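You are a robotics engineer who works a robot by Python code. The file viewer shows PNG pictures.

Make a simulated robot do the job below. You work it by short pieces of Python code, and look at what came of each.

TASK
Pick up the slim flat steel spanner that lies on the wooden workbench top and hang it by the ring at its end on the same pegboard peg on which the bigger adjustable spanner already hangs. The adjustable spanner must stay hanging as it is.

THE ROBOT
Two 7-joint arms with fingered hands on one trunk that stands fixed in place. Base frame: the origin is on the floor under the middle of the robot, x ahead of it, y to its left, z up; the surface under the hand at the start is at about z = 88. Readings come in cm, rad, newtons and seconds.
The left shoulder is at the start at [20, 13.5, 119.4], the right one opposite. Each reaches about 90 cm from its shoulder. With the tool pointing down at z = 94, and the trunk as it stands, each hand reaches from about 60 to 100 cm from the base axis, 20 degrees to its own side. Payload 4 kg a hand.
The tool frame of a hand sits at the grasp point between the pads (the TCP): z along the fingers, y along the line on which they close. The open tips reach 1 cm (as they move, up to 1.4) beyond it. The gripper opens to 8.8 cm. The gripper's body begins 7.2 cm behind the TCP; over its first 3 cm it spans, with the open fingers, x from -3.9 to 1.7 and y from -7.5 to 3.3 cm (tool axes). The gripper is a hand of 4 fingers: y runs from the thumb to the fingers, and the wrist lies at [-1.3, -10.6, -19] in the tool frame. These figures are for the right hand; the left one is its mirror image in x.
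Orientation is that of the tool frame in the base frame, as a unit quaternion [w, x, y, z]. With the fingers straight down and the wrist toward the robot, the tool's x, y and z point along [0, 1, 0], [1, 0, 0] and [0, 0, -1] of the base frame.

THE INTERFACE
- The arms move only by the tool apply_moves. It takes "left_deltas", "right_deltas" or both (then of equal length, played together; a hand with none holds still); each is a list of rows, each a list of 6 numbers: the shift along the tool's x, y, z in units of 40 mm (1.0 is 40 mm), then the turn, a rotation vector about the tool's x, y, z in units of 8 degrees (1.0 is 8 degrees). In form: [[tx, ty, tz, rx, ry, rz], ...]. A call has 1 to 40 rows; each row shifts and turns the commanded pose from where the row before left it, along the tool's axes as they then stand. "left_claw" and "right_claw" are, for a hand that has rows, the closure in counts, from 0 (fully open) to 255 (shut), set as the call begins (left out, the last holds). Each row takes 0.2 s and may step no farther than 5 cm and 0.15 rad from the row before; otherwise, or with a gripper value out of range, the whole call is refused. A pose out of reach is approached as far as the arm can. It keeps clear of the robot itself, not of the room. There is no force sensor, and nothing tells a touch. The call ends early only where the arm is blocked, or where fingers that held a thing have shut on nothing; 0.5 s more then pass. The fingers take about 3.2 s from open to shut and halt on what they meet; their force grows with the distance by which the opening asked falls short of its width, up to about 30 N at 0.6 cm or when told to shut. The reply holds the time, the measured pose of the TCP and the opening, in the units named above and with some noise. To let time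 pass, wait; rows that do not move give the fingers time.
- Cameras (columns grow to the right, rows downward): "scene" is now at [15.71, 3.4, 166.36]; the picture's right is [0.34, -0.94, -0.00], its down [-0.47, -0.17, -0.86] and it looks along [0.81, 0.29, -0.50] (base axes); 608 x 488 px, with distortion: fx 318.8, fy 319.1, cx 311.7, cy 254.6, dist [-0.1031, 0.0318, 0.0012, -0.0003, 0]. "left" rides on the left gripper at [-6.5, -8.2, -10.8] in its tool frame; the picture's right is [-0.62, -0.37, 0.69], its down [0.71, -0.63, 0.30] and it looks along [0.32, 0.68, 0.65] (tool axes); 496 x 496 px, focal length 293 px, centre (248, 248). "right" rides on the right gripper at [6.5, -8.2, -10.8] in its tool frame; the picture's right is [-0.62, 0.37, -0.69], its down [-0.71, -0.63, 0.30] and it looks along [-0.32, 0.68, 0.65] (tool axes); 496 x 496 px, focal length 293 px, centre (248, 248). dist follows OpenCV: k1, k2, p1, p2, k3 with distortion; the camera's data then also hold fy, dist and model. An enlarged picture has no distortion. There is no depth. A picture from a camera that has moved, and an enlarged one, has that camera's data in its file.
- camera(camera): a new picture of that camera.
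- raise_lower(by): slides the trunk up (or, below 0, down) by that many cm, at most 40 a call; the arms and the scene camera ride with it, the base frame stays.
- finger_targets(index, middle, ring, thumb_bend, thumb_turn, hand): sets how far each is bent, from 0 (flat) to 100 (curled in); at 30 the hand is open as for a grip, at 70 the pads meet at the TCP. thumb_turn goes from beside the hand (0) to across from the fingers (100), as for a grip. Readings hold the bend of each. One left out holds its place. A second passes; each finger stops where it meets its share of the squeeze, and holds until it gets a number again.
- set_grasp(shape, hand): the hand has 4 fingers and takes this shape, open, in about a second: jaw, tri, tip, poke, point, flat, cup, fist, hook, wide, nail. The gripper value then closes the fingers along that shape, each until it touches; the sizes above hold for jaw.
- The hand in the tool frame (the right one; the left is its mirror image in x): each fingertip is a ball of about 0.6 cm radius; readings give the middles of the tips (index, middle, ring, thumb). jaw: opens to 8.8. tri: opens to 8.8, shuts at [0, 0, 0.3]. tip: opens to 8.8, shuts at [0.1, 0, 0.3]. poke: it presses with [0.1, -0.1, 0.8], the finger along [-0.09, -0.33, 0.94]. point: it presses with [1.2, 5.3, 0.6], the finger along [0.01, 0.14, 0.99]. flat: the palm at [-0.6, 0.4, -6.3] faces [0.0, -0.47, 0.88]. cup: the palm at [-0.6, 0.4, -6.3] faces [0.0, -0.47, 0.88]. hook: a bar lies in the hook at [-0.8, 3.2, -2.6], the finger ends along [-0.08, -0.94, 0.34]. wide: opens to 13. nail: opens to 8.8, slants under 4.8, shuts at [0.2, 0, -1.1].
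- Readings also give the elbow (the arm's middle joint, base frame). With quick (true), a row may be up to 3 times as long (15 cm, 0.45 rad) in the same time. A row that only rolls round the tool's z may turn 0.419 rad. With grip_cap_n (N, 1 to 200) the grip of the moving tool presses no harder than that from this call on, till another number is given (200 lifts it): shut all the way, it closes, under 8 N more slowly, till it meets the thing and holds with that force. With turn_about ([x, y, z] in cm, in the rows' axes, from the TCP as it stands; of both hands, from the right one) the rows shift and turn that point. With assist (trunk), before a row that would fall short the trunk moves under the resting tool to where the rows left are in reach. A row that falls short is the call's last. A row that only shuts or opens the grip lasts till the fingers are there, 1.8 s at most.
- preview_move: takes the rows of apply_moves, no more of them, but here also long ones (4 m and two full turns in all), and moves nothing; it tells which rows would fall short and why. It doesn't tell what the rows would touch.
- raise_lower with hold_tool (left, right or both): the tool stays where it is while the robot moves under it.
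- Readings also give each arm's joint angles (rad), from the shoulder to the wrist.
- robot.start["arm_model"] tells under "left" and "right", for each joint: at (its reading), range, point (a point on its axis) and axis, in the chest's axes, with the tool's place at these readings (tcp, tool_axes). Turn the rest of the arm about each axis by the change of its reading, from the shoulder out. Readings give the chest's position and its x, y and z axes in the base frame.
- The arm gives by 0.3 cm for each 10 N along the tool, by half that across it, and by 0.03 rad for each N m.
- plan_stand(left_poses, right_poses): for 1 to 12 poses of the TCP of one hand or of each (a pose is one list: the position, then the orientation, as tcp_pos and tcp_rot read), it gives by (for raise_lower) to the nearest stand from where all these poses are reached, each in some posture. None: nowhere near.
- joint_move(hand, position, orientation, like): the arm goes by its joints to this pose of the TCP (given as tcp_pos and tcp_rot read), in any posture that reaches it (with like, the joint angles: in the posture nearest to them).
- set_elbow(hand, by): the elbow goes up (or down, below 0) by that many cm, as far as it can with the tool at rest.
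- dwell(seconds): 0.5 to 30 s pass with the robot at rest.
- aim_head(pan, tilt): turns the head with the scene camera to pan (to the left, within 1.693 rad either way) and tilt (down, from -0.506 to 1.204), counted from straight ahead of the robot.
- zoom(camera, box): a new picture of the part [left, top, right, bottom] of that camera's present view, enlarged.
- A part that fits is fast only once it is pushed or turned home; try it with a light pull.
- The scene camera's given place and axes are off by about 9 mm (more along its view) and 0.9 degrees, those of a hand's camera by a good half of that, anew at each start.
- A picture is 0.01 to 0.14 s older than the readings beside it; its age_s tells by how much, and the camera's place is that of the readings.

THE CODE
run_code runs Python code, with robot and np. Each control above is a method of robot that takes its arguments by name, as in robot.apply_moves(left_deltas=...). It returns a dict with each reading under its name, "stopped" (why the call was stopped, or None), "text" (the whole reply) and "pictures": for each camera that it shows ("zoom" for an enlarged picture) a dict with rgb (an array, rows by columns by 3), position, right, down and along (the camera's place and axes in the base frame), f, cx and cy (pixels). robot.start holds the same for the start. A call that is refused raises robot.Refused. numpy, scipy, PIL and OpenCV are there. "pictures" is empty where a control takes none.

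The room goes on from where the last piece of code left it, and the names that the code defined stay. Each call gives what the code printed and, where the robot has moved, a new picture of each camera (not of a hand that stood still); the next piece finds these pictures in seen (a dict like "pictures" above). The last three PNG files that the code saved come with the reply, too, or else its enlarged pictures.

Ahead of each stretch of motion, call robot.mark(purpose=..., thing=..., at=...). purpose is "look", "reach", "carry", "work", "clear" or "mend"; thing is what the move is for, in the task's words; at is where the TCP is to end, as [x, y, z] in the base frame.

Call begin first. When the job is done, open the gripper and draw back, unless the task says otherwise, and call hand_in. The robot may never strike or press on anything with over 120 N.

Request:
begin()

```text
The code runs in /workdir/runs/start0.
time: 0.0
left_tcp_pos: [42.77, 17.08, 165.38]
left_tcp_rot: [0.0, 0.707, 0.707, -0.001]
left_finger_gap: 8.75
left_shape: jaw
left_bend: [30.0, 30.0, 30.0, 30.0, 97.0]
left_fingertips: [[-0.53, 4.89, 0.21], [0.89, 5.0, 0.24], [2.29, 5.04, 0.0], [-0.01, -4.99, 0.02]]
left_joint angles: [0.005, -0.141, -0.225, 0.709, 0.119, 1.937, -0.159]
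left_elbow: [18.62, 14.43, 155.77]
right_tcp_pos: [42.65, -17.52, 165.4]
right_tcp_rot: [0.0, 0.707, 0.707, -0.001]
right_finger_gap: 8.74
right_shape: jaw
right_bend: [30.0, 30.0, 30.0, 30.0, 97.0]
right_fingertips: [[0.48, 4.97, 0.23], [-0.89, 4.95, 0.37], [-2.3, 5.02, 0.04], [0.06, -4.92, 0.03]]
right_joint angles: [0.274, -0.136, -0.084, 0.71, 0.218, 1.946, -0.215]
right_elbow: [18.68, -13.59, 155.34]
trunk travel left (down, up): [-64.9, 12.1]
chest position: [20.14, 0.11, 119.4]
chest axes: [[1.0, 0.0, -0.0009], [0.0, 1.0, 0.0], [0.0009, 0.0, 1.0]]
head pan, tilt: [0.342, 0.525]
at 0 s; pictures: scene, right, left
```

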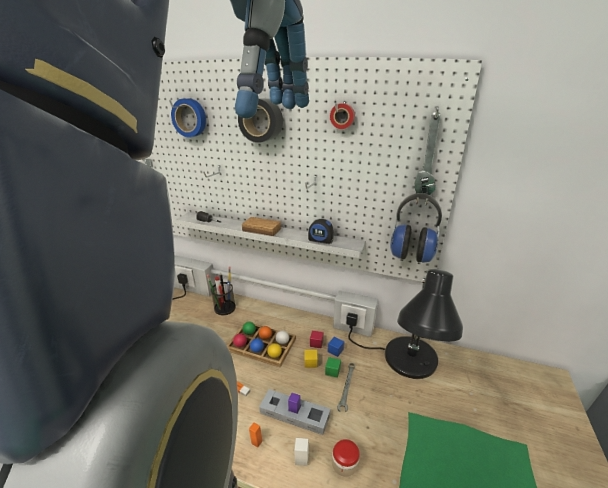

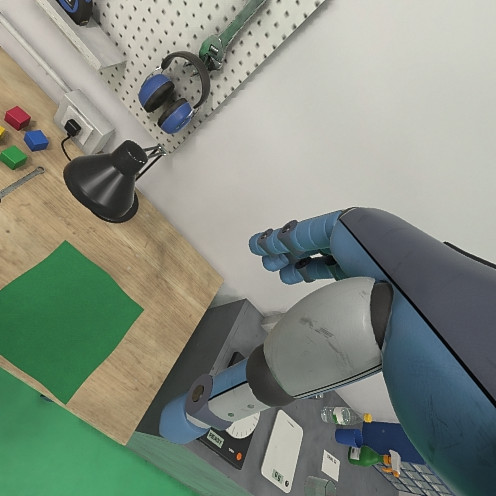

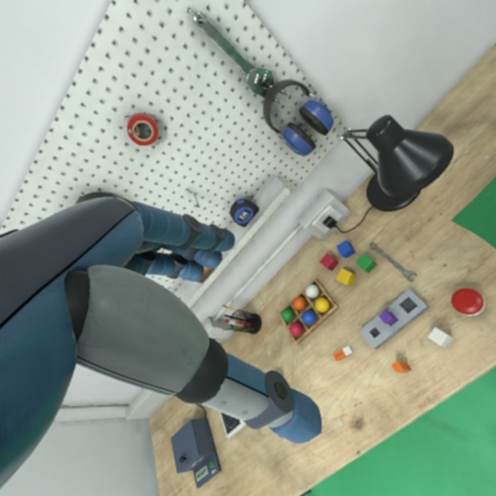

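```python
import json, pickle
from PIL import Image
s=robot.start
print({k:v for k,v in s.items() if k not in('pictures','text')})
for k,p in s['pictures'].items():
    print(k,{a:b for a,b in p.items() if a!='rgb'})
def save(p,n): Image.fromarray(p['rgb']).save(n)
z1=robot.zoom(camera='scene',box=[305,345,395,425])['pictures']['zoom']; save(z1,'z1.png')
z2=robot.zoom(camera='scene',box=[385,90,485,200])['pictures']['zoom']; save(z2,'z2.png')
z3=robot.zoom(camera='left',box=[165,0,255,90])['pictures']['zoom']; save(z3,'z3.png')
for p in(z1,z2,z3): print({a:b for a,b in p.items() if a!='rgb'},p['rgb'].shape)
```

```text
{'stopped': None, 'time': 0.0, 'left_tcp_pos': [42.77, 17.08, 165.38], 'left_tcp_rot': [0.0, 0.707, 0.707, -0.001], 'left_finger_gap': 8.75, 'left_shape': 'jaw', 'left_bend': [30.0, 30.0, 30.0, 30.0, 97.0], 'left_fingertips': [[-0.53, 4.89, 0.21], [0.89, 5.0, 0.24], [2.29, 5.04, 0.0], [-0.01, -4.99, 0.02]], 'left_joint angles': [0.005, -0.141, -0.225, 0.709, 0.119, 1.937, -0.159], 'left_elbow': [18.62, 14.43, 155.77], 'right_tcp_pos': [42.65, -17.52, 165.4], 'right_tcp_rot': [0.0, 0.707, 0.707, -0.001], 'right_finger_gap': 8.74, 'right_shape': 'jaw', 'right_bend': [30.0, 30.0, 30.0, 30.0, 97.0], 'right_fingertips': [[0.48, 4.97, 0.23], [-0.89, 4.95, 0.37], [-2.3, 5.02, 0.04], [0.06, -4.92, 0.03]], 'right_joint angles': [0.274, -0.136, -0.084, 0.71, 0.218, 1.946, -0.215], 'right_elbow': [18.68, -13.59, 155.34], 'trunk travel left (down, up)': [-64.9, 12.1], 'chest position': [20.14, 0.11, 119.4], 'chest axes': [[1.0, 0.0, -0.0009], [0.0, 1.0, 0.0], [0.0009, 0.0, 1.0]], 'head pan, tilt': [0.342, 0.525], 'arm_model': {'left': {'at': [0.00576, -0.14067, -0.2248, 0.7086, 0.11938, 1.93679, -0.15952], 'range': [[-2.16421, 2.16421], [-1.46608, 2.05949], [-2.56563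, 2.56563], [0.03491, 2.56563], [-2.86234, 2.86234], [-2.00713, 2.00713], [-3.00197, 3.00197]], 'point': [[-0.09, 13.5, -14.95], [-0.11, 13.5, 0.05], [-1.63, 13.49, 10.75], [-1.63, 14.31, 36.23], [0.64, 15.18, 46.84], [11.94, 18.4, 65.12], [16.16, 18.4, 59.53]], 'axis': [[-0.0009, 0.0, 1.0], [-0.0058, 1.0, 0.0], [0.1412, 0.0008, -0.99], [-0.2263, 0.9736, -0.0315], [-0.52, -0.1481, -0.8412], [-0.1266, 0.9873, -0.0955], [-0.6026, -0.0001, 0.798]], 'slides': [False, False, False, False, False, False, False], 'tcp': [22.55, 17.14, 46.15], 'tool_axes': [[0.0001, 1.0, 0.0002], [1.0, -0.0001, 0.001], [0.001, 0.0002, -1.0]]}, 'right': {'at': [0.27332, -0.13596, -0.08378, 0.70948, 0.21747, 1.94569, -0.21502], 'range': [[-2.16421, 2.16421], [-1.46608, 2.05949], [-2.56563, 2.56563], [0.03491, 2.56563], [-2.86234, 2.86234], [-2.00713, 2.00713], [-3.00197, 3.00197]], 'point': [[-0.09, -13.5, -14.95], [-0.11, -13.5, 0.05], [-1.53, -13.11, 10.76], [-1.41, -13.47, 36.25], [0.83, -14.43, 46.85], [11.81, -18.75, 65.11], [16.02, -18.75, 59.52]], 'axis': [[0.0009, 0.0, -1.0], [0.27, 0.9629, 0.0003], [-0.1314, 0.0366, 0.9907], [0.3489, 0.9371, 0.0117], [0.5049, -0.1984, 0.8401], [0.1703, 0.977, 0.1284], [0.6025, -0.0001, -0.7981]], 'slides': [False, False, False, False, False, False, False], 'tcp': [22.41, -17.49, 46.14], 'tool_axes': [[0.0, 1.0, -0.0001], [1.0, 0.0, 0.0009], [0.0009, -0.0001, -1.0]]}}}
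scene {'position': array([ 15.71,   3.4 , 166.36]), 'right': array([ 3.356e-01, -9.420e-01, -3.000e-04]), 'down': array([-0.4738, -0.1685, -0.8643]), 'along': array([ 0.8142,  0.2902, -0.5029]), 'f': 318.8, 'cx': 311.7, 'cy': 254.6, 'fy': 319.1, 'dist': array([-0.1031,  0.0318,  0.0012, -0.0003,  0.    ]), 'model': 'radial', 'age_s': 0.03}
right {'position': array([ 34.55, -11.09, 176.26]), 'right': array([ 0.3692, -0.6202,  0.6922]), 'down': array([-0.6289, -0.7151, -0.3052]), 'along': array([ 0.6842, -0.3227, -0.654 ]), 'f': 292.6, 'cx': 248.0, 'cy': 248.0, 'age_s': 0.02}
left {'position': array([ 34.61,  10.56, 176.37]), 'right': array([-0.3694, -0.6201, -0.6921]), 'down': array([-0.6304,  0.7144, -0.3036]), 'along': array([ 0.6827,  0.3241, -0.6549]), 'f': 292.6, 'cx': 248.0, 'cy': 248.0, 'age_s': 0.037}
{'position': array([ 15.71,   3.4 , 166.36]), 'right': array([ 3.356e-01, -9.420e-01, -3.000e-04]), 'down': array([-0.4738, -0.1685, -0.8643]), 'along': array([ 0.8142,  0.2902, -0.5029]), 'f': 1824.2, 'cx': 76.8, 'cy': -520.7, 'age_s': 0.03} (486, 608, 3)
{'position': array([ 15.71,   3.4 , 166.36]), 'right': array([ 3.356e-01, -9.420e-01, -3.000e-04]), 'down': array([-0.4738, -0.1685, -0.8643]), 'along': array([ 0.8142,  0.2902, -0.5029]), 'f': 1303.2, 'cx': -221.9, 'cy': 711.4, 'age_s': 0.03} (486, 608, 3)
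{'position': array([ 34.61,  10.56, 176.37]), 'right': array([-0.3694, -0.6201, -0.6921]), 'down': array([-0.6304,  0.7144, -0.3036]), 'along': array([ 0.6827,  0.3241, -0.6549]), 'f': 1612.3, 'cx': 457.4, 'cy': 1366.8, 'age_s': 0.037} (496, 496, 3)
at 0 s; pictures: z1.png, z2.png, z3.png
```

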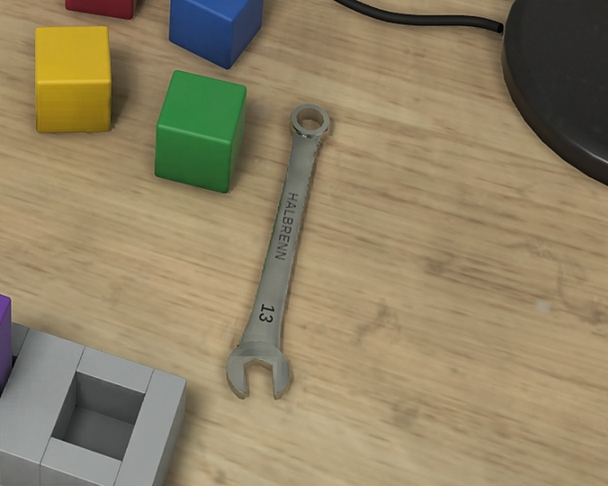

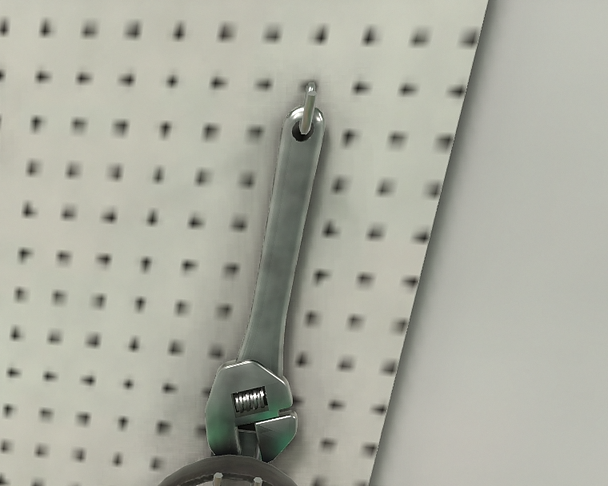

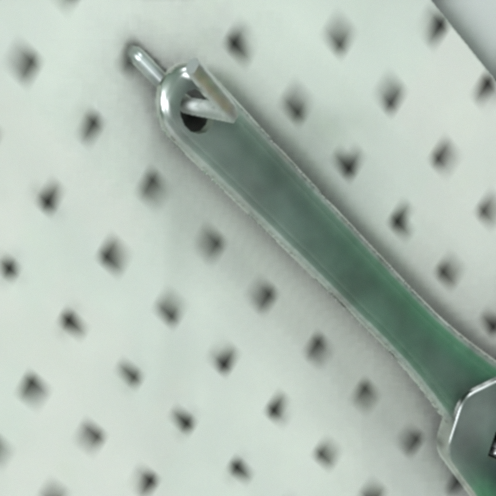

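```python
Z={}
def zoom(cam,box,name,sv=True):
    p=robot.zoom(camera=cam,box=box)['pictures']['zoom']; Z[name]=p
    if sv: save(p,name+'.png')
    print(name,p['f'],p['cx'],p['cy'],p['rgb'].shape)
    return p
Z['z1']=z1;Z['z2']=z2;Z['z3']=z3
zoom('scene',[420,98,452,124],'a1')
zoom('left',[180,0,220,40],'a2')
zoom('scene',[295,168,330,196],'a3')
```

```text
a1 4431.0 -1491.3 2316.1 (486, 608, 3)
a2 3627.7 843.2 3075.2 (496, 496, 3)
a3 4431.0 292.4 1258.1 (486, 608, 3)
at 0 s; pictures: a1.png, a2.png, a3.png
```

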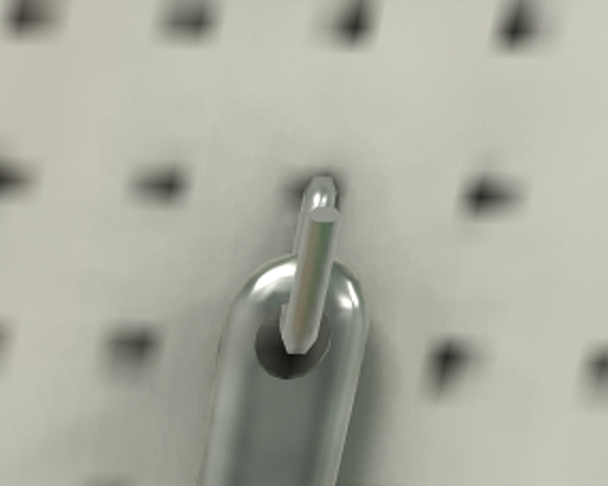

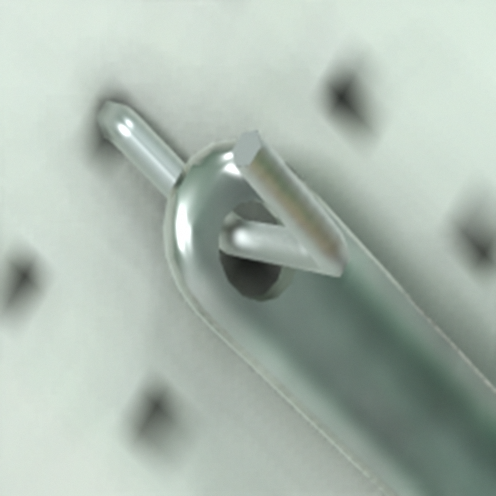

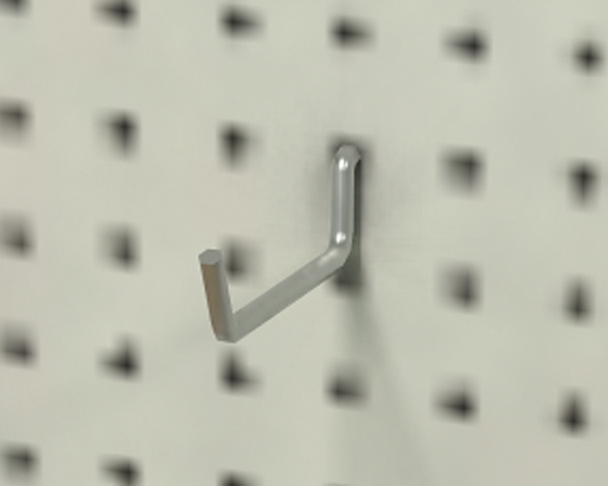

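```python
zoom('left',[360,228,426,294],'b1')
zoom('right',[0,150,66,216],'b2')
zoom('scene',[195,160,230,188],'b3')
```

```text
b1 2198.6 -841.7 150.3 (496, 496, 3)
b2 2198.6 1863.8 736.5 (496, 496, 3)
b3 4431.0 1708.1 1383.6 (486, 608, 3)
at 0 s; pictures: b1.png, b2.png, b3.png
```

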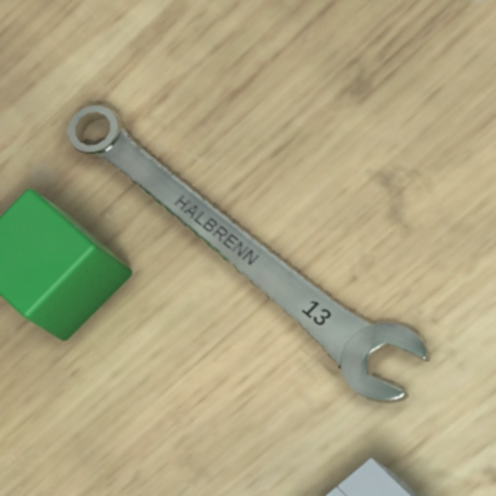

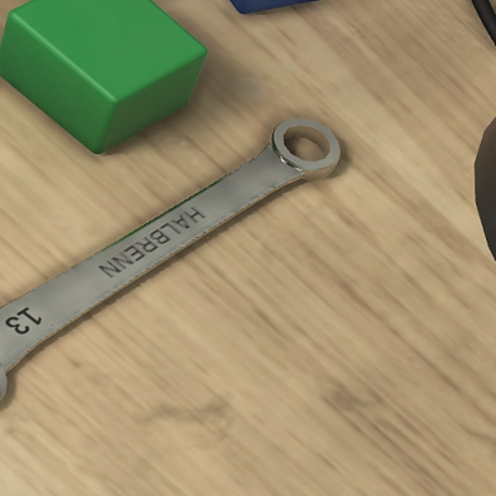

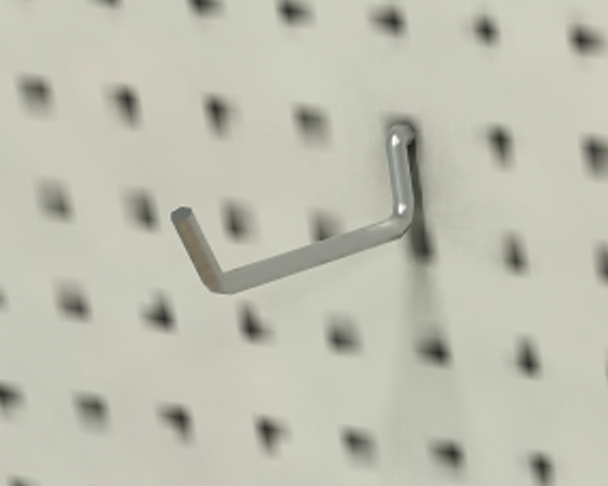

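```python
import cv2
np.set_printoptions(precision=3,suppress=True,linewidth=160)
def ray(p,uv):
    u,v=uv
    if 'dist' in p:
        K=np.array([[p['f'],0,p['cx']],[0,p['fy'],p['cy']],[0,0,1]])
        x,y=cv2.undistortPoints(np.array([[[u,v]]],float),K,np.array(p['dist']))[0,0]
    else: x,y=(u-p['cx'])/p['f'],(v-p['cy'])/p['f']
    d=np.array(p['right'])*x+np.array(p['down'])*y+np.array(p['along'])
    return np.array(p['position'],float),d/np.linalg.norm(d)
def tri(obs):
    A=np.zeros((3,3));b=np.zeros(3);R=[ray(p,uv) for p,uv in obs]
    for o,d in R:
        M=np.eye(3)-np.outer(d,d);A+=M;b+=M@o
    X=np.linalg.solve(A,b)
    return X,np.array([np.linalg.norm(np.cross(X-o,d)) for o,d in R])
def onz(p,uv,z):
    o,d=ray(p,uv);return o+d*(z-o[2])/d[2]
def onx(p,uv,x):
    o,d=ray(p,uv);return o+d*(x-o[0])/d[0]
print('ring',tri([(Z['z1'],(310,119)),(Z['b1'],(93,128)),(Z['b2'],(306,143))]))
print('jaw',tri([(Z['z1'],(259,362)),(Z['b1'],(372,355))]))
print('13',tri([(Z['z1'],(266,314)),(Z['b1'],(317,313)),(Z['b2'],(22,322))]))
for z in (88,88.5):
  print([onz(Z[k],uv,z) for k,uv in (('z1',(310,119)),('b1',(93,128)),('b2',(306,143)))])
  print([onz(Z[k],uv,z) for k,uv in (('z1',(259,398)),('b1',(417,378)))])
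print('peg top hole',tri([(Z['a1'],(320,185)),(Z['a2'],(112,112))]))
print('peg tip',tri([(Z['a1'],(324,214)),(Z['a2'],(247,148))]))
print('peg bend',tri([(Z['a1'],(297,343)),(Z['a2'],(333,260))]))
zoom('right',[190,0,280,90],'c1')
```

```text
ring (array([85.766, 15.302, 84.818]), array([0.7  , 0.494, 0.35 ]))
jaw (array([71.7  , 14.304, 82.719]), array([0.525, 0.525]))
13 (array([73.167, 14.525, 84.756]), array([0.638, 0.494, 0.293]))
[array([82.883, 14.161, 88.   ]), array([84.308, 15.532, 88.   ]), array([83.778, 14.653, 88.   ])]
[array([66.583, 12.692, 88.   ]), array([67.746, 14.077, 88.   ])]
[array([82.454, 14.092, 88.5  ]), array([84.027, 15.504, 88.5  ]), array([83.499, 14.507, 88.5  ])]
[array([66.258, 12.633, 88.5  ]), array([67.559, 14.057, 88.5  ])]
peg top hole (array([116.705,   2.049, 158.996]), array([0.203, 0.203]))
peg tip (array([106.512,   2.051, 159.272]), array([0.158, 0.158]))
peg bend (array([107.767,   2.11 , 157.056]), array([0.124, 0.124]))
c1 1612.3 319.6 1366.8 (496, 496, 3)
at 0 s; pictures: c1.png
```

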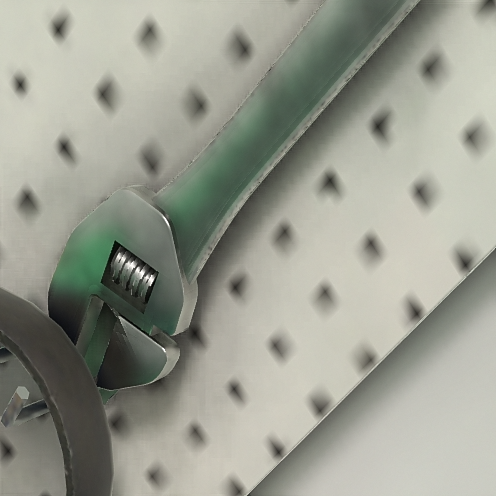

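```python
import time
tiles={'scene':[],'left':[],'right':[]}
t0=time.time()
for l in range(150,600,110):
    for t in range(40,480,88):
        tiles['scene'].append(robot.zoom(camera='scene',box=[l,t,min(l+120,608),min(t+96,488)])['pictures']['zoom']) if l<560 else None
for l in range(0,400,95):
    for t in range(0,400,95):
        if l<150 and t>200: continue
        tiles['left'].append(robot.zoom(camera='left',box=[l,t,l+116,t+116])['pictures']['zoom'])
for l in range(0,300,95):
    for t in range(0,400,95):
        if l>150 and t>150: continue
        tiles['right'].append(robot.zoom(camera='right',box=[l,t,l+116,t+116])['pictures']['zoom'])
print(time.time()-t0,{k:len(v) for k,v in tiles.items()})
def proj(p,X):
    X=np.asarray(X,float)-np.array(p['position'])
    z=X@np.array(p['along']);x=X@np.array(p['right'])/z;y=X@np.array(p['down'])/z
    if 'dist' in p:
        k1,k2,p1,p2,k3=p['dist'];r2=x*x+y*y;g=1+k1*r2+k2*r2*r2
        x,y=x*g+2*p1*x*y+p2*(r2+2*x*x),y*g+p1*(r2+2*y*y)+2*p2*x*y
        return np.stack([p['f']*x+p['cx'],p['fy']*y+p['cy']],-1)
    return np.stack([p['f']*x+p['cx'],p['f']*y+p['cy']],-1)
def ortho(ts,G):
    out=np.zeros(G.shape[:2]+(3,),np.uint8)
    for p in ts:
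        uv=proj(p,G).astype(np.float32);h,w=p['rgb'].shape[:2]
        m=(uv[...,0]>1)&(uv[...,0]<w-2)&(uv[...,1]>1)&(uv[...,1]<h-2)
        im=cv2.remap(p['rgb'],uv[...,0],uv[...,1],cv2.INTER_LINEAR);out[m]=im[m]
    return out
res=0.08
ys=np.arange(60,-45,-res);xs=np.arange(115,45,-res)
Gt=np.stack(np.broadcast_arrays(xs[:,None],ys[None,:],88.0),-1)
Ot={k:ortho(v,Gt) for k,v in tiles.items()}
for k in Ot: Image.fromarray(Ot[k]).save('t_'+k+'.png')
```

```text
32.88139057159424 {'scene': 20, 'left': 21, 'right': 14}
at 0 s; pictures: t_scene.png, t_left.png, t_right.png
```

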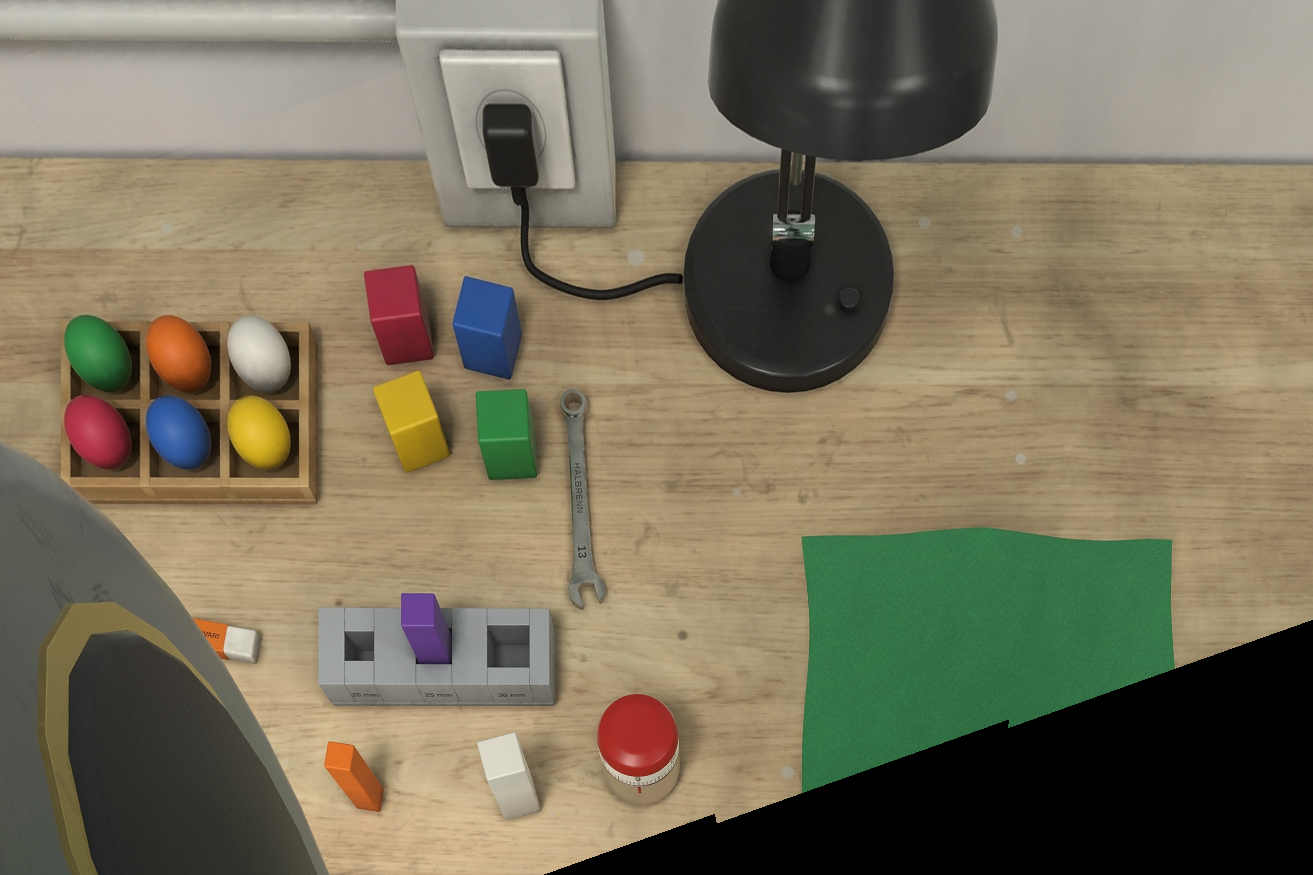

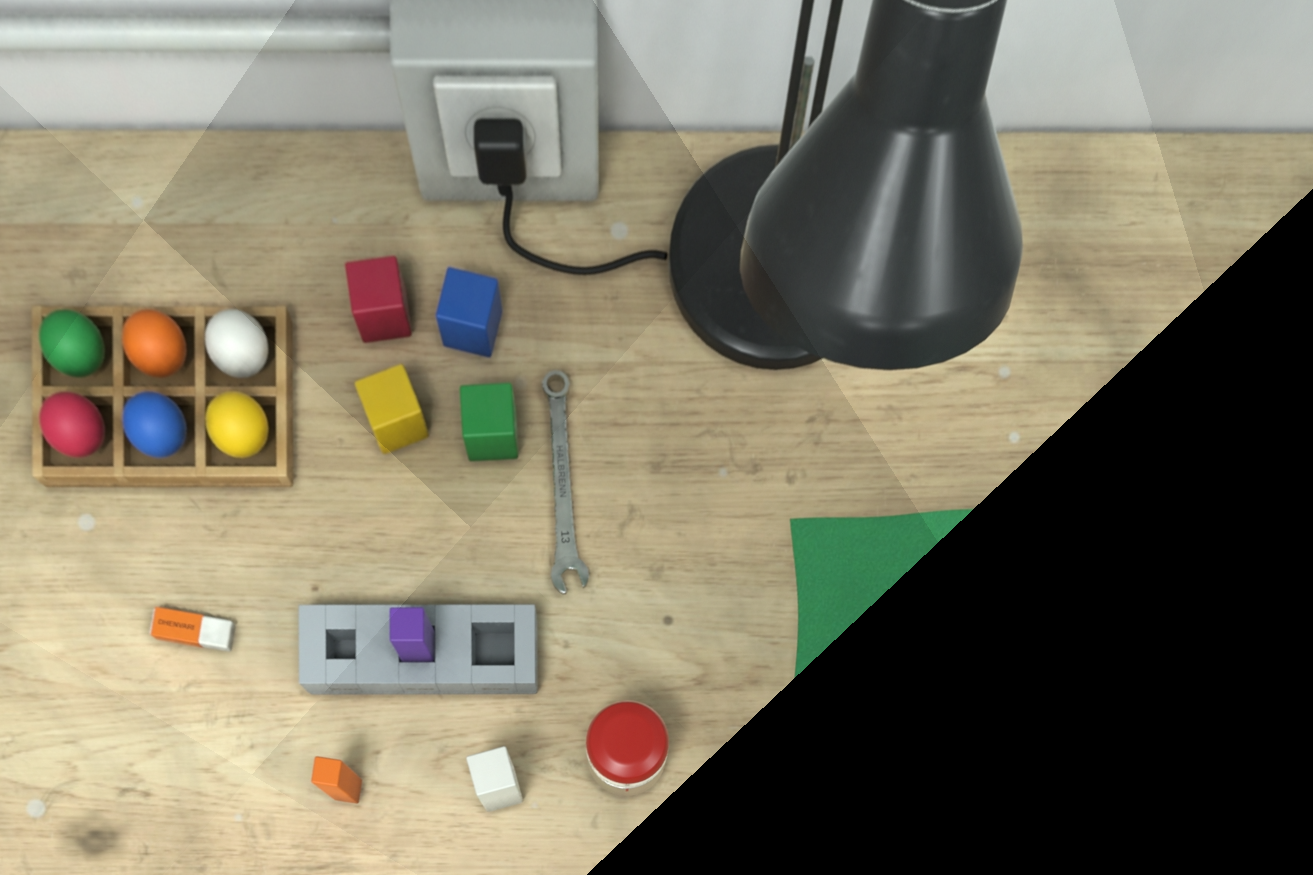

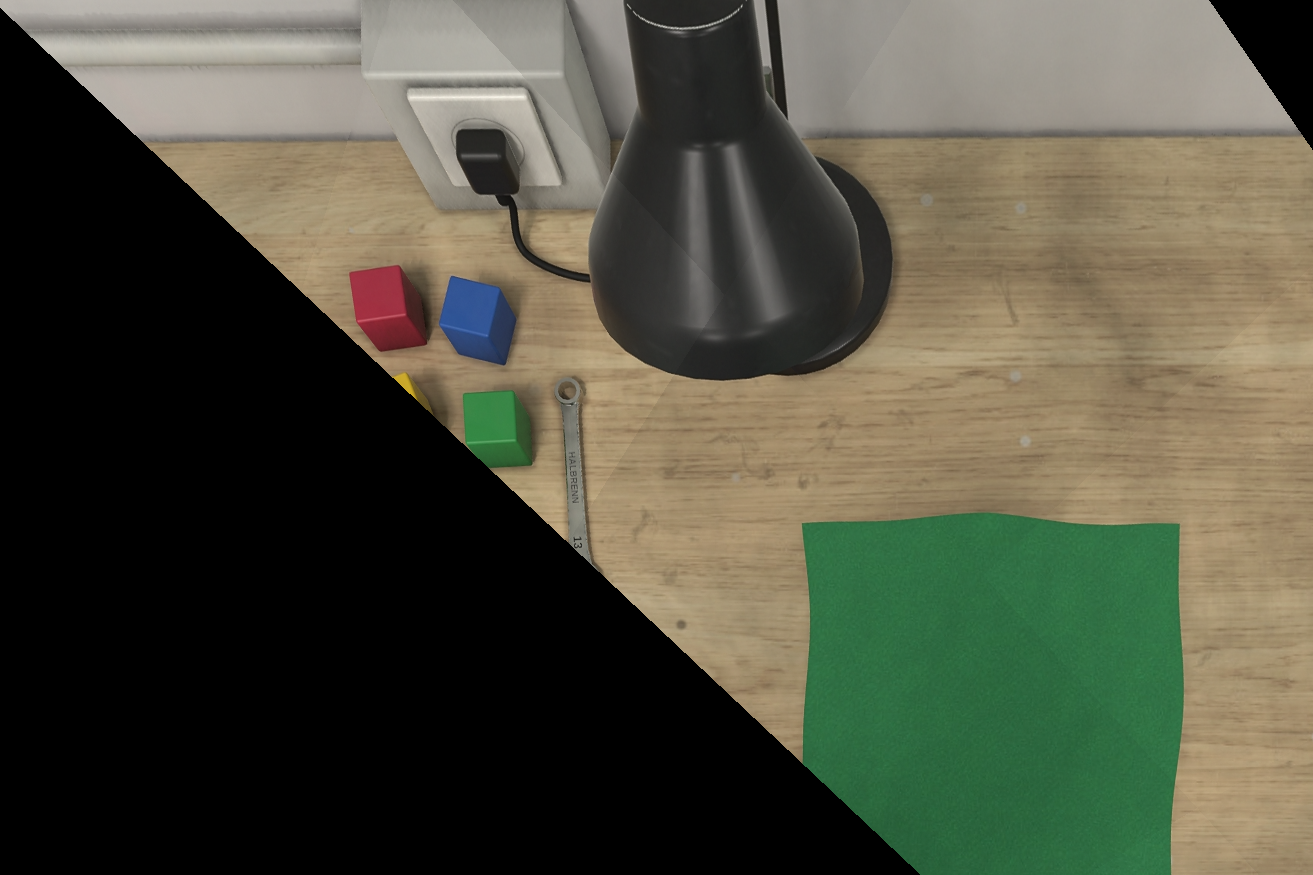

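```python
yb=np.arange(75,-15,-res);zb=np.arange(175,105,-res)
Gb=np.stack(np.broadcast_arrays(102.0,yb[None,:],zb[:,None]),-1)
Ob={k:ortho(v,Gb) for k,v in tiles.items()}
for k in Ob: Image.fromarray(Ob[k]).save('b_'+k+'.png')
for k in tiles: print(k,np.std([p['position'] for p in tiles[k]],0),np.std([p['along'] for p in tiles[k]],0))
```

```text
scene [0. 0. 0.] [0. 0. 0.]
left [0. 0. 0.] [0. 0. 0.]
right [0. 0. 0.] [0. 0. 0.]
at 0 s; pictures: b_scene.png, b_left.png, b_right.png
```

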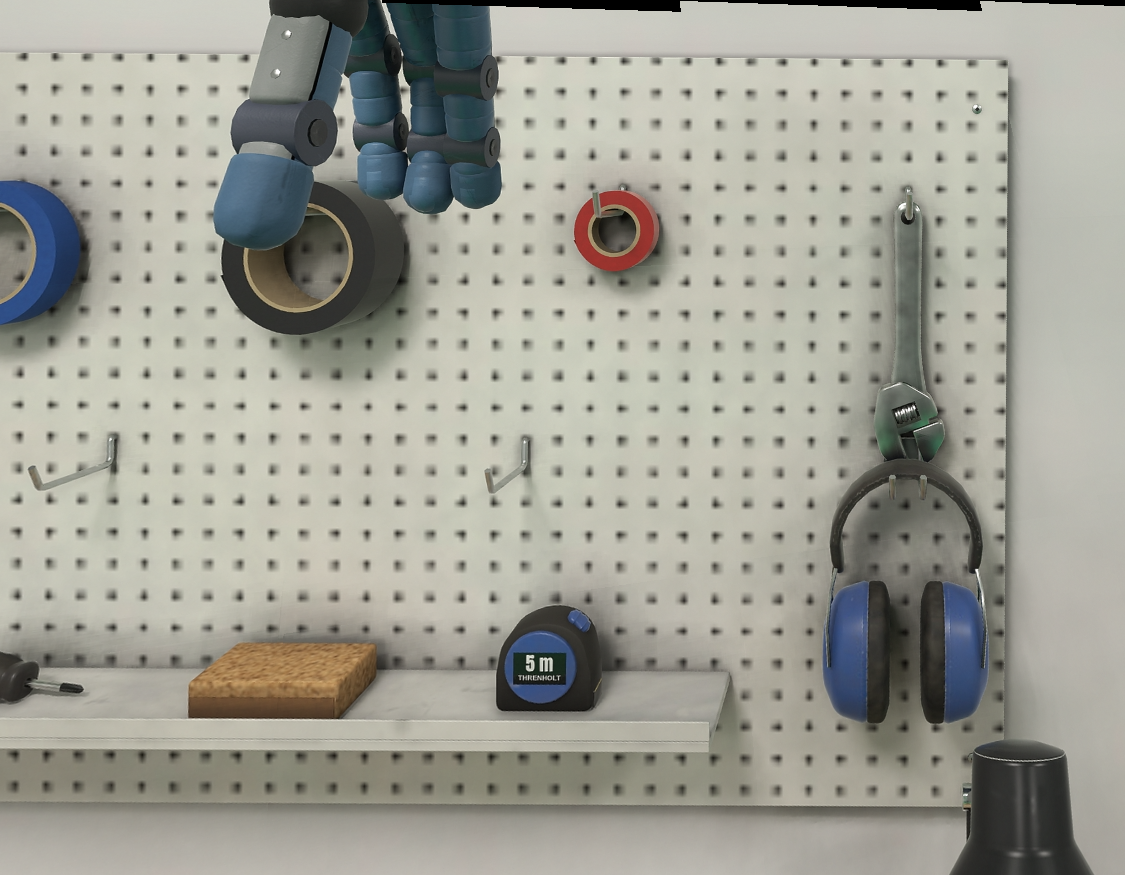

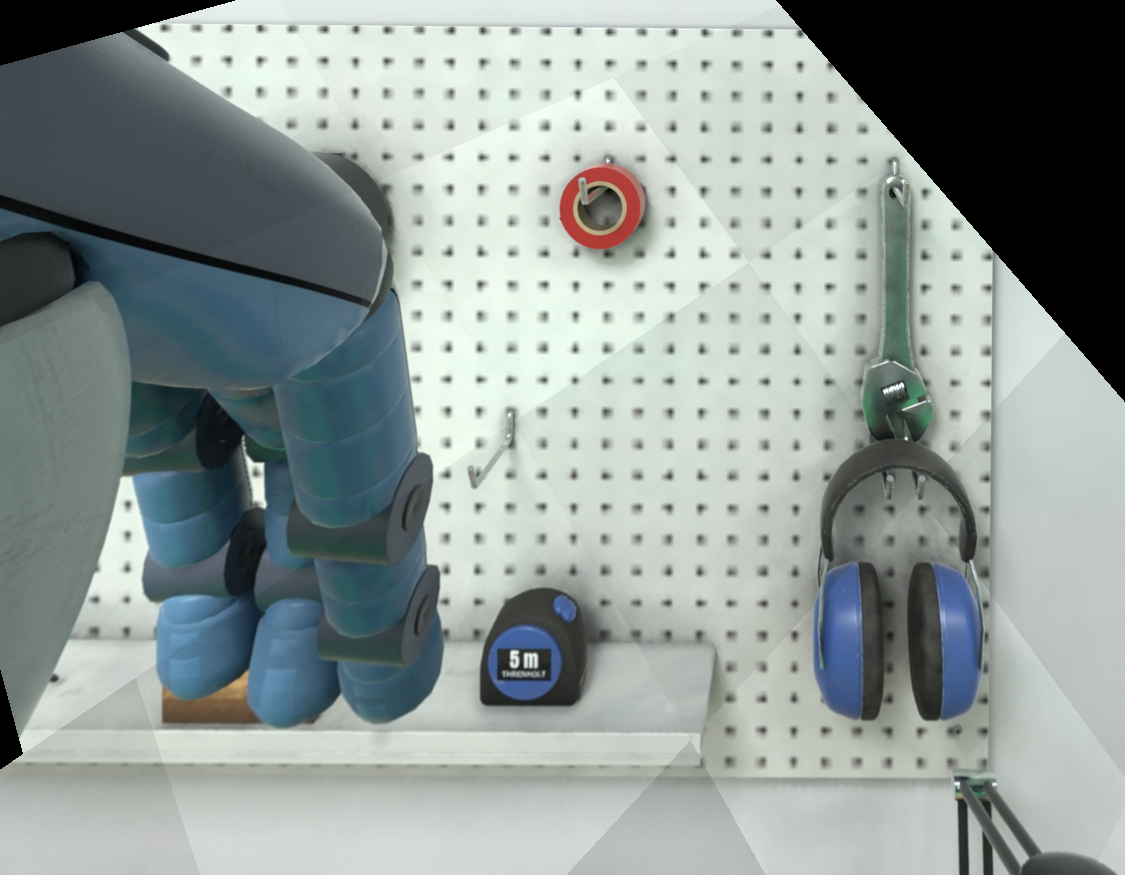

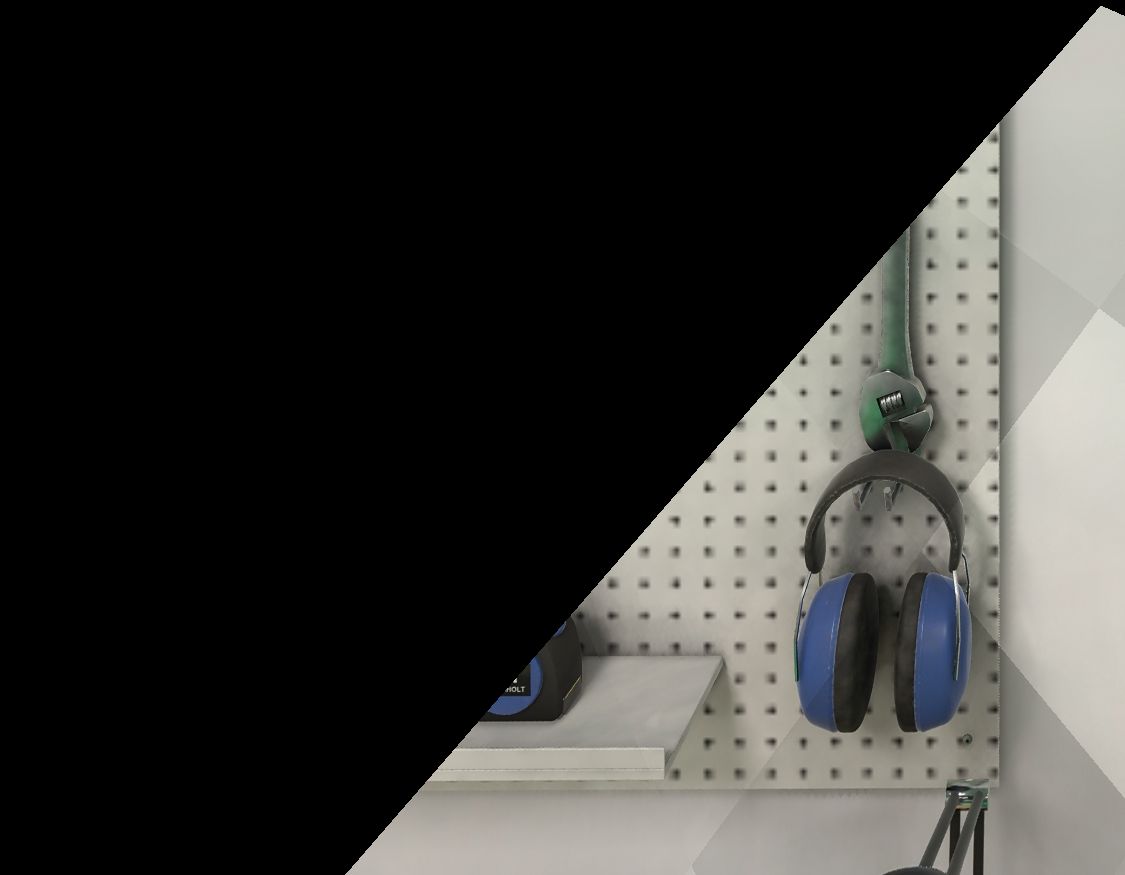

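```python
from scipy.spatial.transform import Rotation as Rot
from scipy.optimize import least_squares
from scipy import ndimage as ndi
def hp(im,s1=1.0,s2=8):
    g=cv2.cvtColor(im,cv2.COLOR_RGB2GRAY).astype(np.float32)
    return cv2.GaussianBlur(g,(0,0),s1)-cv2.GaussianBlur(g,(0,0),s2)
def woodmask(im):
    h=cv2.cvtColor(cv2.GaussianBlur(im,(0,0),2),cv2.COLOR_RGB2HSV)
    m=(h[...,0]>10)&(h[...,0]<32)&(h[...,1]>30)&(h[...,1]<125)&(h[...,2]>95)
    return m
def match(A,B,mA,mB,off=(0,0),w=24,sr=14,step=40,thr=0.7):
    a,b=hp(A),hp(B);out=[]
    for r in range(w,A.shape[0]-w,step):
        for c in range(w,A.shape[1]-w,step):
            r2,c2=r+off[1],c+off[0]
            if r2-w-sr<0 or c2-w-sr<0 or r2+w+sr>=B.shape[0] or c2+w+sr>=B.shape[1]: continue
            if mA[r-w:r+w+1,c-w:c+w+1].mean()<0.995 or mB[r2-w:r2+w+1,c2-w:c2+w+1].mean()<0.995: continue
            s=cv2.matchTemplate(b[r2-w-sr:r2+w+sr+1,c2-w-sr:c2+w+sr+1],a[r-w:r+w+1,c-w:c+w+1],cv2.TM_CCOEFF_NORMED)
            i,j=np.unravel_index(s.argmax(),s.shape)
            if s[i,j]<thr or i in(0,2*sr) or j in(0,2*sr): continue
            di=0.5*(s[i-1,j]-s[i+1,j])/(s[i-1,j]-2*s[i,j]+s[i+1,j]);dj=0.5*(s[i,j-1]-s[i,j+1])/(s[i,j-1]-2*s[i,j]+s[i,j+1])
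            out.append((c,r,c2+j-sr+dj,r2+i-sr+di,s[i,j]))
    out=np.array(out).reshape(-1,5)
    if len(out)>6:
        H,inl=cv2.findHomography(out[:,:2],out[:,2:4],cv2.RANSAC,1.5);out=out[inl[:,0]>0]
    return out
Mt={k:woodmask(v) for k,v in Ot.items()}
V0={k:{a:b for a,b in tiles[k][0].items() if a!='rgb'} for k in tiles}
for k in V0: V0[k]['cam']=k
def Rc(p):
    M=np.stack([p['right'],p['down'],p['along']],1);u,_,vt=np.linalg.svd(M);return u@vt
def bearing(p,X):
    d=(np.asarray(X)-p['position'])@Rc(p);return d/np.linalg.norm(d,axis=-1,keepdims=True)
Tpt=lambda c,r:np.stack([115-r*res,60-c*res,88+0*r],-1)
pairs=[]
for a,b,off in (('scene','left',(-17,-20)),('scene','right',(0,-17)),('left','right',(12,5))):
    m=match(Ot[a],Ot[b],Mt[a],Mt[b],off,sr=18);print(a,b,len(m))
    pairs.append((V0[a],bearing(V0[a],Tpt(m[:,0],m[:,1])),V0[b],bearing(V0[b],Tpt(m[:,2],m[:,3]))))
# holes
def holes(im,anchor,pitch=31.8):
    g=cv2.GaussianBlur(cv2.cvtColor(im,cv2.COLOR_RGB2GRAY).astype(np.float32),(0,0),1)
    bg=cv2.medianBlur(g.astype(np.uint8),31).astype(np.float32)
    d=np.clip(1-g/np.maximum(bg,1),0,1);lab,n=ndi.label(d>0.15);P=[]
    for i,sl in enumerate(ndi.find_objects(lab)):
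        m=lab[sl]==i+1;h,w=m.shape
        if not(5<=h<=15 and 5<=w<=15 and m.sum()>28):continue
        r,c=ndi.center_of_mass(d[sl]*m);r+=sl[0].start;c+=sl[1].start
        if bg[int(r),int(c)]<150: continue
        P.append((c,r))
    P=np.array(P);ij=(P-anchor)/pitch
    for rad in(5,9,14,22,60):
        I=np.round(ij);ok=(np.abs(ij-I).max(1)<(0.3 if rad<10 else 0.12))&(np.hypot(*I.T)<rad)
        if ok.sum()<8: continue
        if rad<10:
            A=np.linalg.lstsq(np.c_[P[ok],np.ones(ok.sum())],I[ok],rcond=None)[0];ij=np.c_[P,np.ones(len(P))]@A
        else:
            H,_=cv2.findHomography(P[ok],I[ok],0);ij=cv2.perspectiveTransform(P[None],H)[0]
    I=np.round(ij);ok=(np.abs(ij-I).max(1)<0.08)&(I[:,0]<3)&(I[:,1]>-4)
    return P[ok],I[ok]
Bpt=lambda c,r:np.stack([102+0*r,75-c*res,175-r*res],-1)
HO=[]
for k,an in(('scene',(908,190)),('left',(894,162)),('right',(898,170))):
    P,I=holes(Ob[k],np.array(an));print(k,len(P));HO.append((V0[k],bearing(V0[k],Bpt(P[:,0],P[:,1])),I))
CI={'scene':0,'left':6,'right':12}
def cpose(p,x):
    i=CI[p['cam']];R=Rc(p);return p['position']+R@x[i:i+3],R@Rot.from_rotvec(x[i+3:i+6]).as_matrix()
def resid(x):
    r=[]
    for k,(st,sr) in(('scene',(0.55,0.009)),('left',(0.3,0.005)),('right',(0.3,0.005))):
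        i=CI[k];r+=[x[i:i+3]/st/np.array([1,1,1.4]),x[i+3:i+6]/sr]
    zt,xb,y0,z0,pit,yaw=x[18:24]
    r.append(np.array([(zt-88)/0.5,(pit-2.54)/0.01,yaw/0.01]))
    for pa,ba,pb,bb in pairs:
        o,R=cpose(pa,x);d=ba@R.T;A=o+d*((zt-o[2])/d[:,2:3])
        o,R=cpose(pb,x);d=bb@R.T;B=o+d*((zt-o[2])/d[:,2:3])
        r.append(((A-B)[:,:2]/0.08).ravel())
    for p,b,I in HO:
        o,R=cpose(p,x);X=np.stack([xb+yaw*I[:,0]*pit,y0-I[:,0]*pit,z0-I[:,1]*pit],1)
        d=b@R.T;A=o+d*((X[:,0:1]-o[0])/d[:,0:1]);r.append(((A-X)[:,1:]/0.1).ravel())
    return np.concatenate(r)
x0=np.r_[np.zeros(18),88,102,3,161,2.54,0]
S=least_squares(resid,x0,loss='soft_l1',f_scale=2);X=S.x
sd=np.sqrt(np.diag(np.linalg.inv(S.jac.T@S.jac)))
print(X[:18].reshape(3,6),X[18:]);print(sd[:18].reshape(3,6),sd[18:]);print(np.std(S.fun[21:]))
```

```text
scene left 109
scene right 116
left right 56
scene 432
left 305
right 65
[[-0.657 -0.922 -0.678  0.004  0.003 -0.009]
 [ 0.669  0.052  0.343  0.004  0.005 -0.007]
 [ 0.148 -0.144 -0.06  -0.001  0.     0.001]] [ 88.111 102.092   3.073 161.579   2.536   0.005]
[[0.24  0.241 0.276 0.001 0.003 0.002]
 [0.266 0.216 0.266 0.002 0.001 0.002]
 [0.22  0.255 0.268 0.002 0.001 0.002]] [0.335 0.349 0.325 0.246 0.009 0.003]
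0.28091898148922684
at 0 s; pictures: none, as the robot has not moved
```

```python
def cor(p,cam,x=None):
    q=dict(p);q['cam']=cam;o,R=cpose(q,X if x is None else x)
    q.update(position=o,right=R[:,0],down=R[:,1],along=R[:,2]);return q
def ony(p,uv,y):
    o,d=ray(p,uv);return o+d*(y-o[1])/d[1]
cam_of=dict(z1='scene',z2='scene',z3='left',a1='scene',a2='left',a3='scene',b1='left',b2='right',b3='scene',c1='right')
C={k:cor(Z[k],c) for k,c in cam_of.items()}
print('ring',tri([(C['z1'],(310,119)),(C['b1'],(93,128)),(C['b2'],(306,143))]))
print('jaw',tri([(C['z1'],(259,362)),(C['b1'],(372,355))]))
print('13',tri([(C['z1'],(266,314)),(C['b1'],(317,313)),(C['b2'],(22,322))]))
print('peg top hole',tri([(C['a1'],(320,185)),(C['a2'],(112,112))]))
print('peg tip',tri([(C['a1'],(324,214)),(C['a2'],(247,148))]))
print('peg bend',tri([(C['a1'],(297,343)),(C['a2'],(333,260))]))
for k,n,pts in(('a3',12,[(347,155),(340,250),(227,330),(209,257)]),('b3',25,[(400,132),(403,222),(220,283),(181,213)])):
    y=X[20]+n*X[22];print(k,[ony(C[k],uv,y)-np.array([X[19]-X[23]*n*X[22],y,X[21]-8*X[22]]) for uv in pts])
Cv={k:cor(V0[k],k) for k in V0}
def tuv(k,c,r): return proj(V0[k],Tpt(np.array(float(c)),np.array(float(r))))
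print('green cube',[tri([(Cv[k],tuv(k,*uv)) for k,uv in zip(('scene','left','right'),o)])[0] for o in ([(526,390),(514,383),(514,391)],[(528,438),(516,424),(517,439)],[(537,477),(518,457),(532,464)])])
print('grey block',[tri([(Cv[k],tuv(k,*uv)) for k,uv in zip(('scene','left'),o)])[0] for o in ([(549,608),(535,604)],[(553,684),(536,683)])])
F={k:cor(s['pictures'][k],k) for k in V0}
print('lamp cap',tri([(F['scene'],(439,274)),(F['left'],(380,127)),(F['right'],(133,152))]))
print('lamp rim ctr',tri([(F['scene'],(430,324)),(F['left'],(416,165)),(F['right'],(100,190))]))
zoom('right',[25,155,57,187],'d1');zoom('scene',[336,357,368,383],'d2');zoom('scene',[326,390,358,416],'d3')
```

```text
ring (array([83.39 , 14.333, 89.08 ]), array([0.004, 0.01 , 0.014]))
jaw (array([69.05 , 13.375, 88.533]), array([0.035, 0.035]))
13 (array([71.521, 13.641, 88.664]), array([0.017, 0.007, 0.023]))
peg top hole (array([101.813,   3.049, 161.675]), array([0.02, 0.02]))
peg tip (array([ 93.779,   3.023, 161.811]), array([0.008, 0.008]))
peg bend (array([ 95.085,   3.04 , 159.902]), array([0.013, 0.013]))
a3 [array([-0.067,  0.   , -0.003]), array([-0.428,  0.   , -1.918]), array([-7.216,  0.   , -1.57 ]), array([-8.218,  0.   ,  0.187])]
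b3 [array([-0.149,  0.   ,  0.034]), array([-0.504,  0.   , -1.944]), array([-7.306,  0.   , -1.545]), array([-8.215,  0.   ,  0.212])]
green cube [array([81.599, 17.451, 92.208]), array([78.503, 17.406, 91.574]), array([78.034, 17.38 , 88.149])]
grey block [array([65.289, 15.849, 91.252]), array([59.29 , 15.647, 91.258])]
lamp cap (array([ 74.364,  -2.857, 132.553]), array([0.156, 0.213, 0.07 ]))
lamp rim ctr (array([ 70.729,  -3.267, 122.039]), array([0.23 , 0.052, 0.247]))
d1 4534.6 3456.5 1441.5 (496, 496, 3)
d2 4431.0 -265.7 -1382.5 (486, 608, 3)
d3 4431.0 -128.1 -1863.1 (486, 608, 3)
at 0 s; pictures: d1.png, d2.png, d3.png
```

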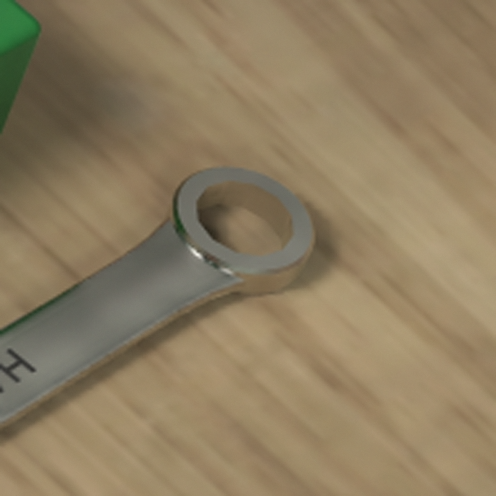

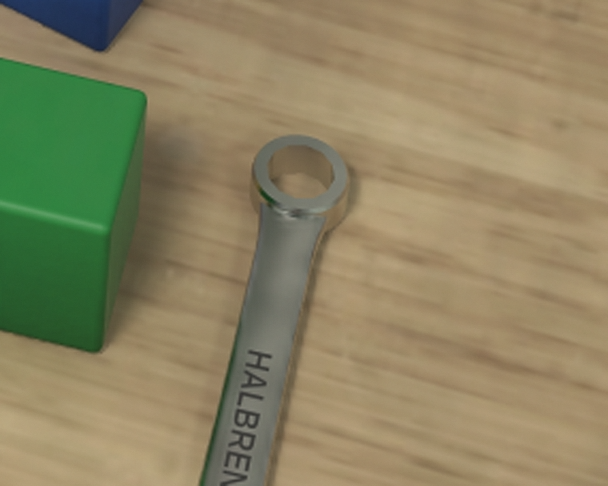

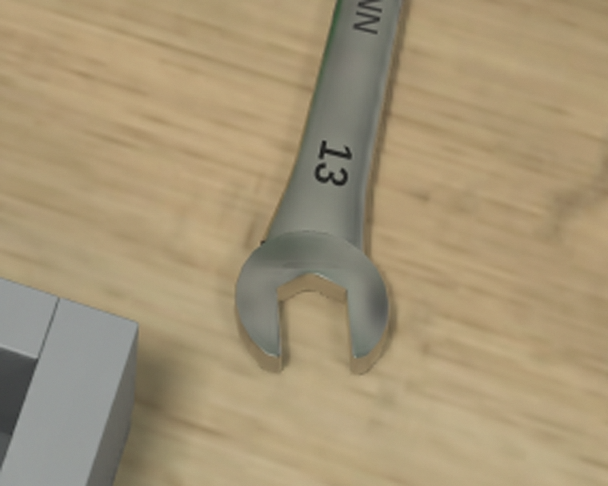

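```python
from scipy.spatial.transform import Slerp
from scipy.interpolate import CubicSpline
def q2R(q): return Rot.from_quat([q[1],q[2],q[3],q[0]]).as_matrix()
def R2q(R):
    q=Rot.from_matrix(R).as_quat();return [float(q[3]),float(q[0]),float(q[1]),float(q[2])]
Rz=lambda a:Rot.from_euler('z',a,degrees=True).as_matrix()
Ry=lambda a:Rot.from_euler('y',a,degrees=True).as_matrix()
Rx=lambda a:Rot.from_euler('x',a,degrees=True).as_matrix()
Rdown=np.diag([1.,-1,-1])
def rows_of(p0,R0,poses):
    out=[]
    for p,R in poses:
        out.append([float(v) for v in np.r_[R0.T@(p-p0)/4,np.degrees(Rot.from_matrix(R0.T@R).as_rotvec())/8]]);p0,R0=p,R
    return out
def bez(P,t):
    P=[np.array(p,float) for p in P]
    while len(P)>1:P=[a*(1-t)+b*t for a,b in zip(P,P[1:])]
    return P[0]
def ease(n,a=0.25):
    t=(np.arange(n)+0.5)/n;v=np.minimum(1,np.minimum(t,1-t)/a);return np.cumsum(v)/v.sum()
def curve(P,R0,R1,n,r0=0,r1=1):
    sl=Slerp([0,1],Rot.from_matrix([R0,R1]))
    return [(bez(P,t),sl(float(np.clip((t-r0)/(r1-r0),0,1))).as_matrix()) for t in ease(n)]
# spanner outline, rectified
r2=0.02;xs2=np.arange(86,65,-r2);ys2=np.arange(19,10,-r2)
G=np.stack(np.broadcast_arrays(xs2[:,None],ys2[None,:],88.7),-1)
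im=np.concatenate([ortho([C[k]],G) for k in('z1','b1','b2')],1);Image.fromarray(im).save('sp.png')
Rg=Rz(3.4)@Rdown;pg=np.array([75.6,13.87,88.6])
tip=np.array([93.83,3.04,161.8])
for phi in(60,50,45,40):
    R=Ry(-(90-phi))@Rdown;p=tip-R@np.array([7.8,0,-0.5])
    R2=Ry(-85)@Rdown;p2=np.array([97.5,3.04,159.7])-R2@np.array([7.8,0,-0.5])
    print(phi,p,robot.plan_stand(left_poses=[list(pg)+R2q(Rg),list(p)+R2q(R),list(p2)+R2q(R2)])['text'])
p0=np.array([42.75,17.15,165.4]);R0=q2R(s['left_tcp_rot'])
R=Ry(-45)@Rdown;p=tip-R@np.array([7.8,0,-0.5])
dz=np.array([0,0,12.])
print(robot.preview_move(left_deltas=rows_of(p0,R0,[(pg+[0,0,5],Rg),(pg,Rg),(pg+[0,3,20],Rg),(p-dz,R),(p2-dz,R2)]))['text'])
```

```text
60 [ 87.325   3.04  157.467] by: None
50 [ 88.176   3.04  156.403] by: None
45 [ 88.668   3.04  155.931] by: None
40 [ 89.199   3.04  155.503] by: None
every row is in reach
left fingertips at the last pose, as now bent (base frame): [[97.5, -1.8, 139.5], [97.7, -1.9, 140.9], [97.5, -1.9, 142.3], [97.4, 8.1, 140.0]]
at 0 s; pictures: scene, sp.png
```

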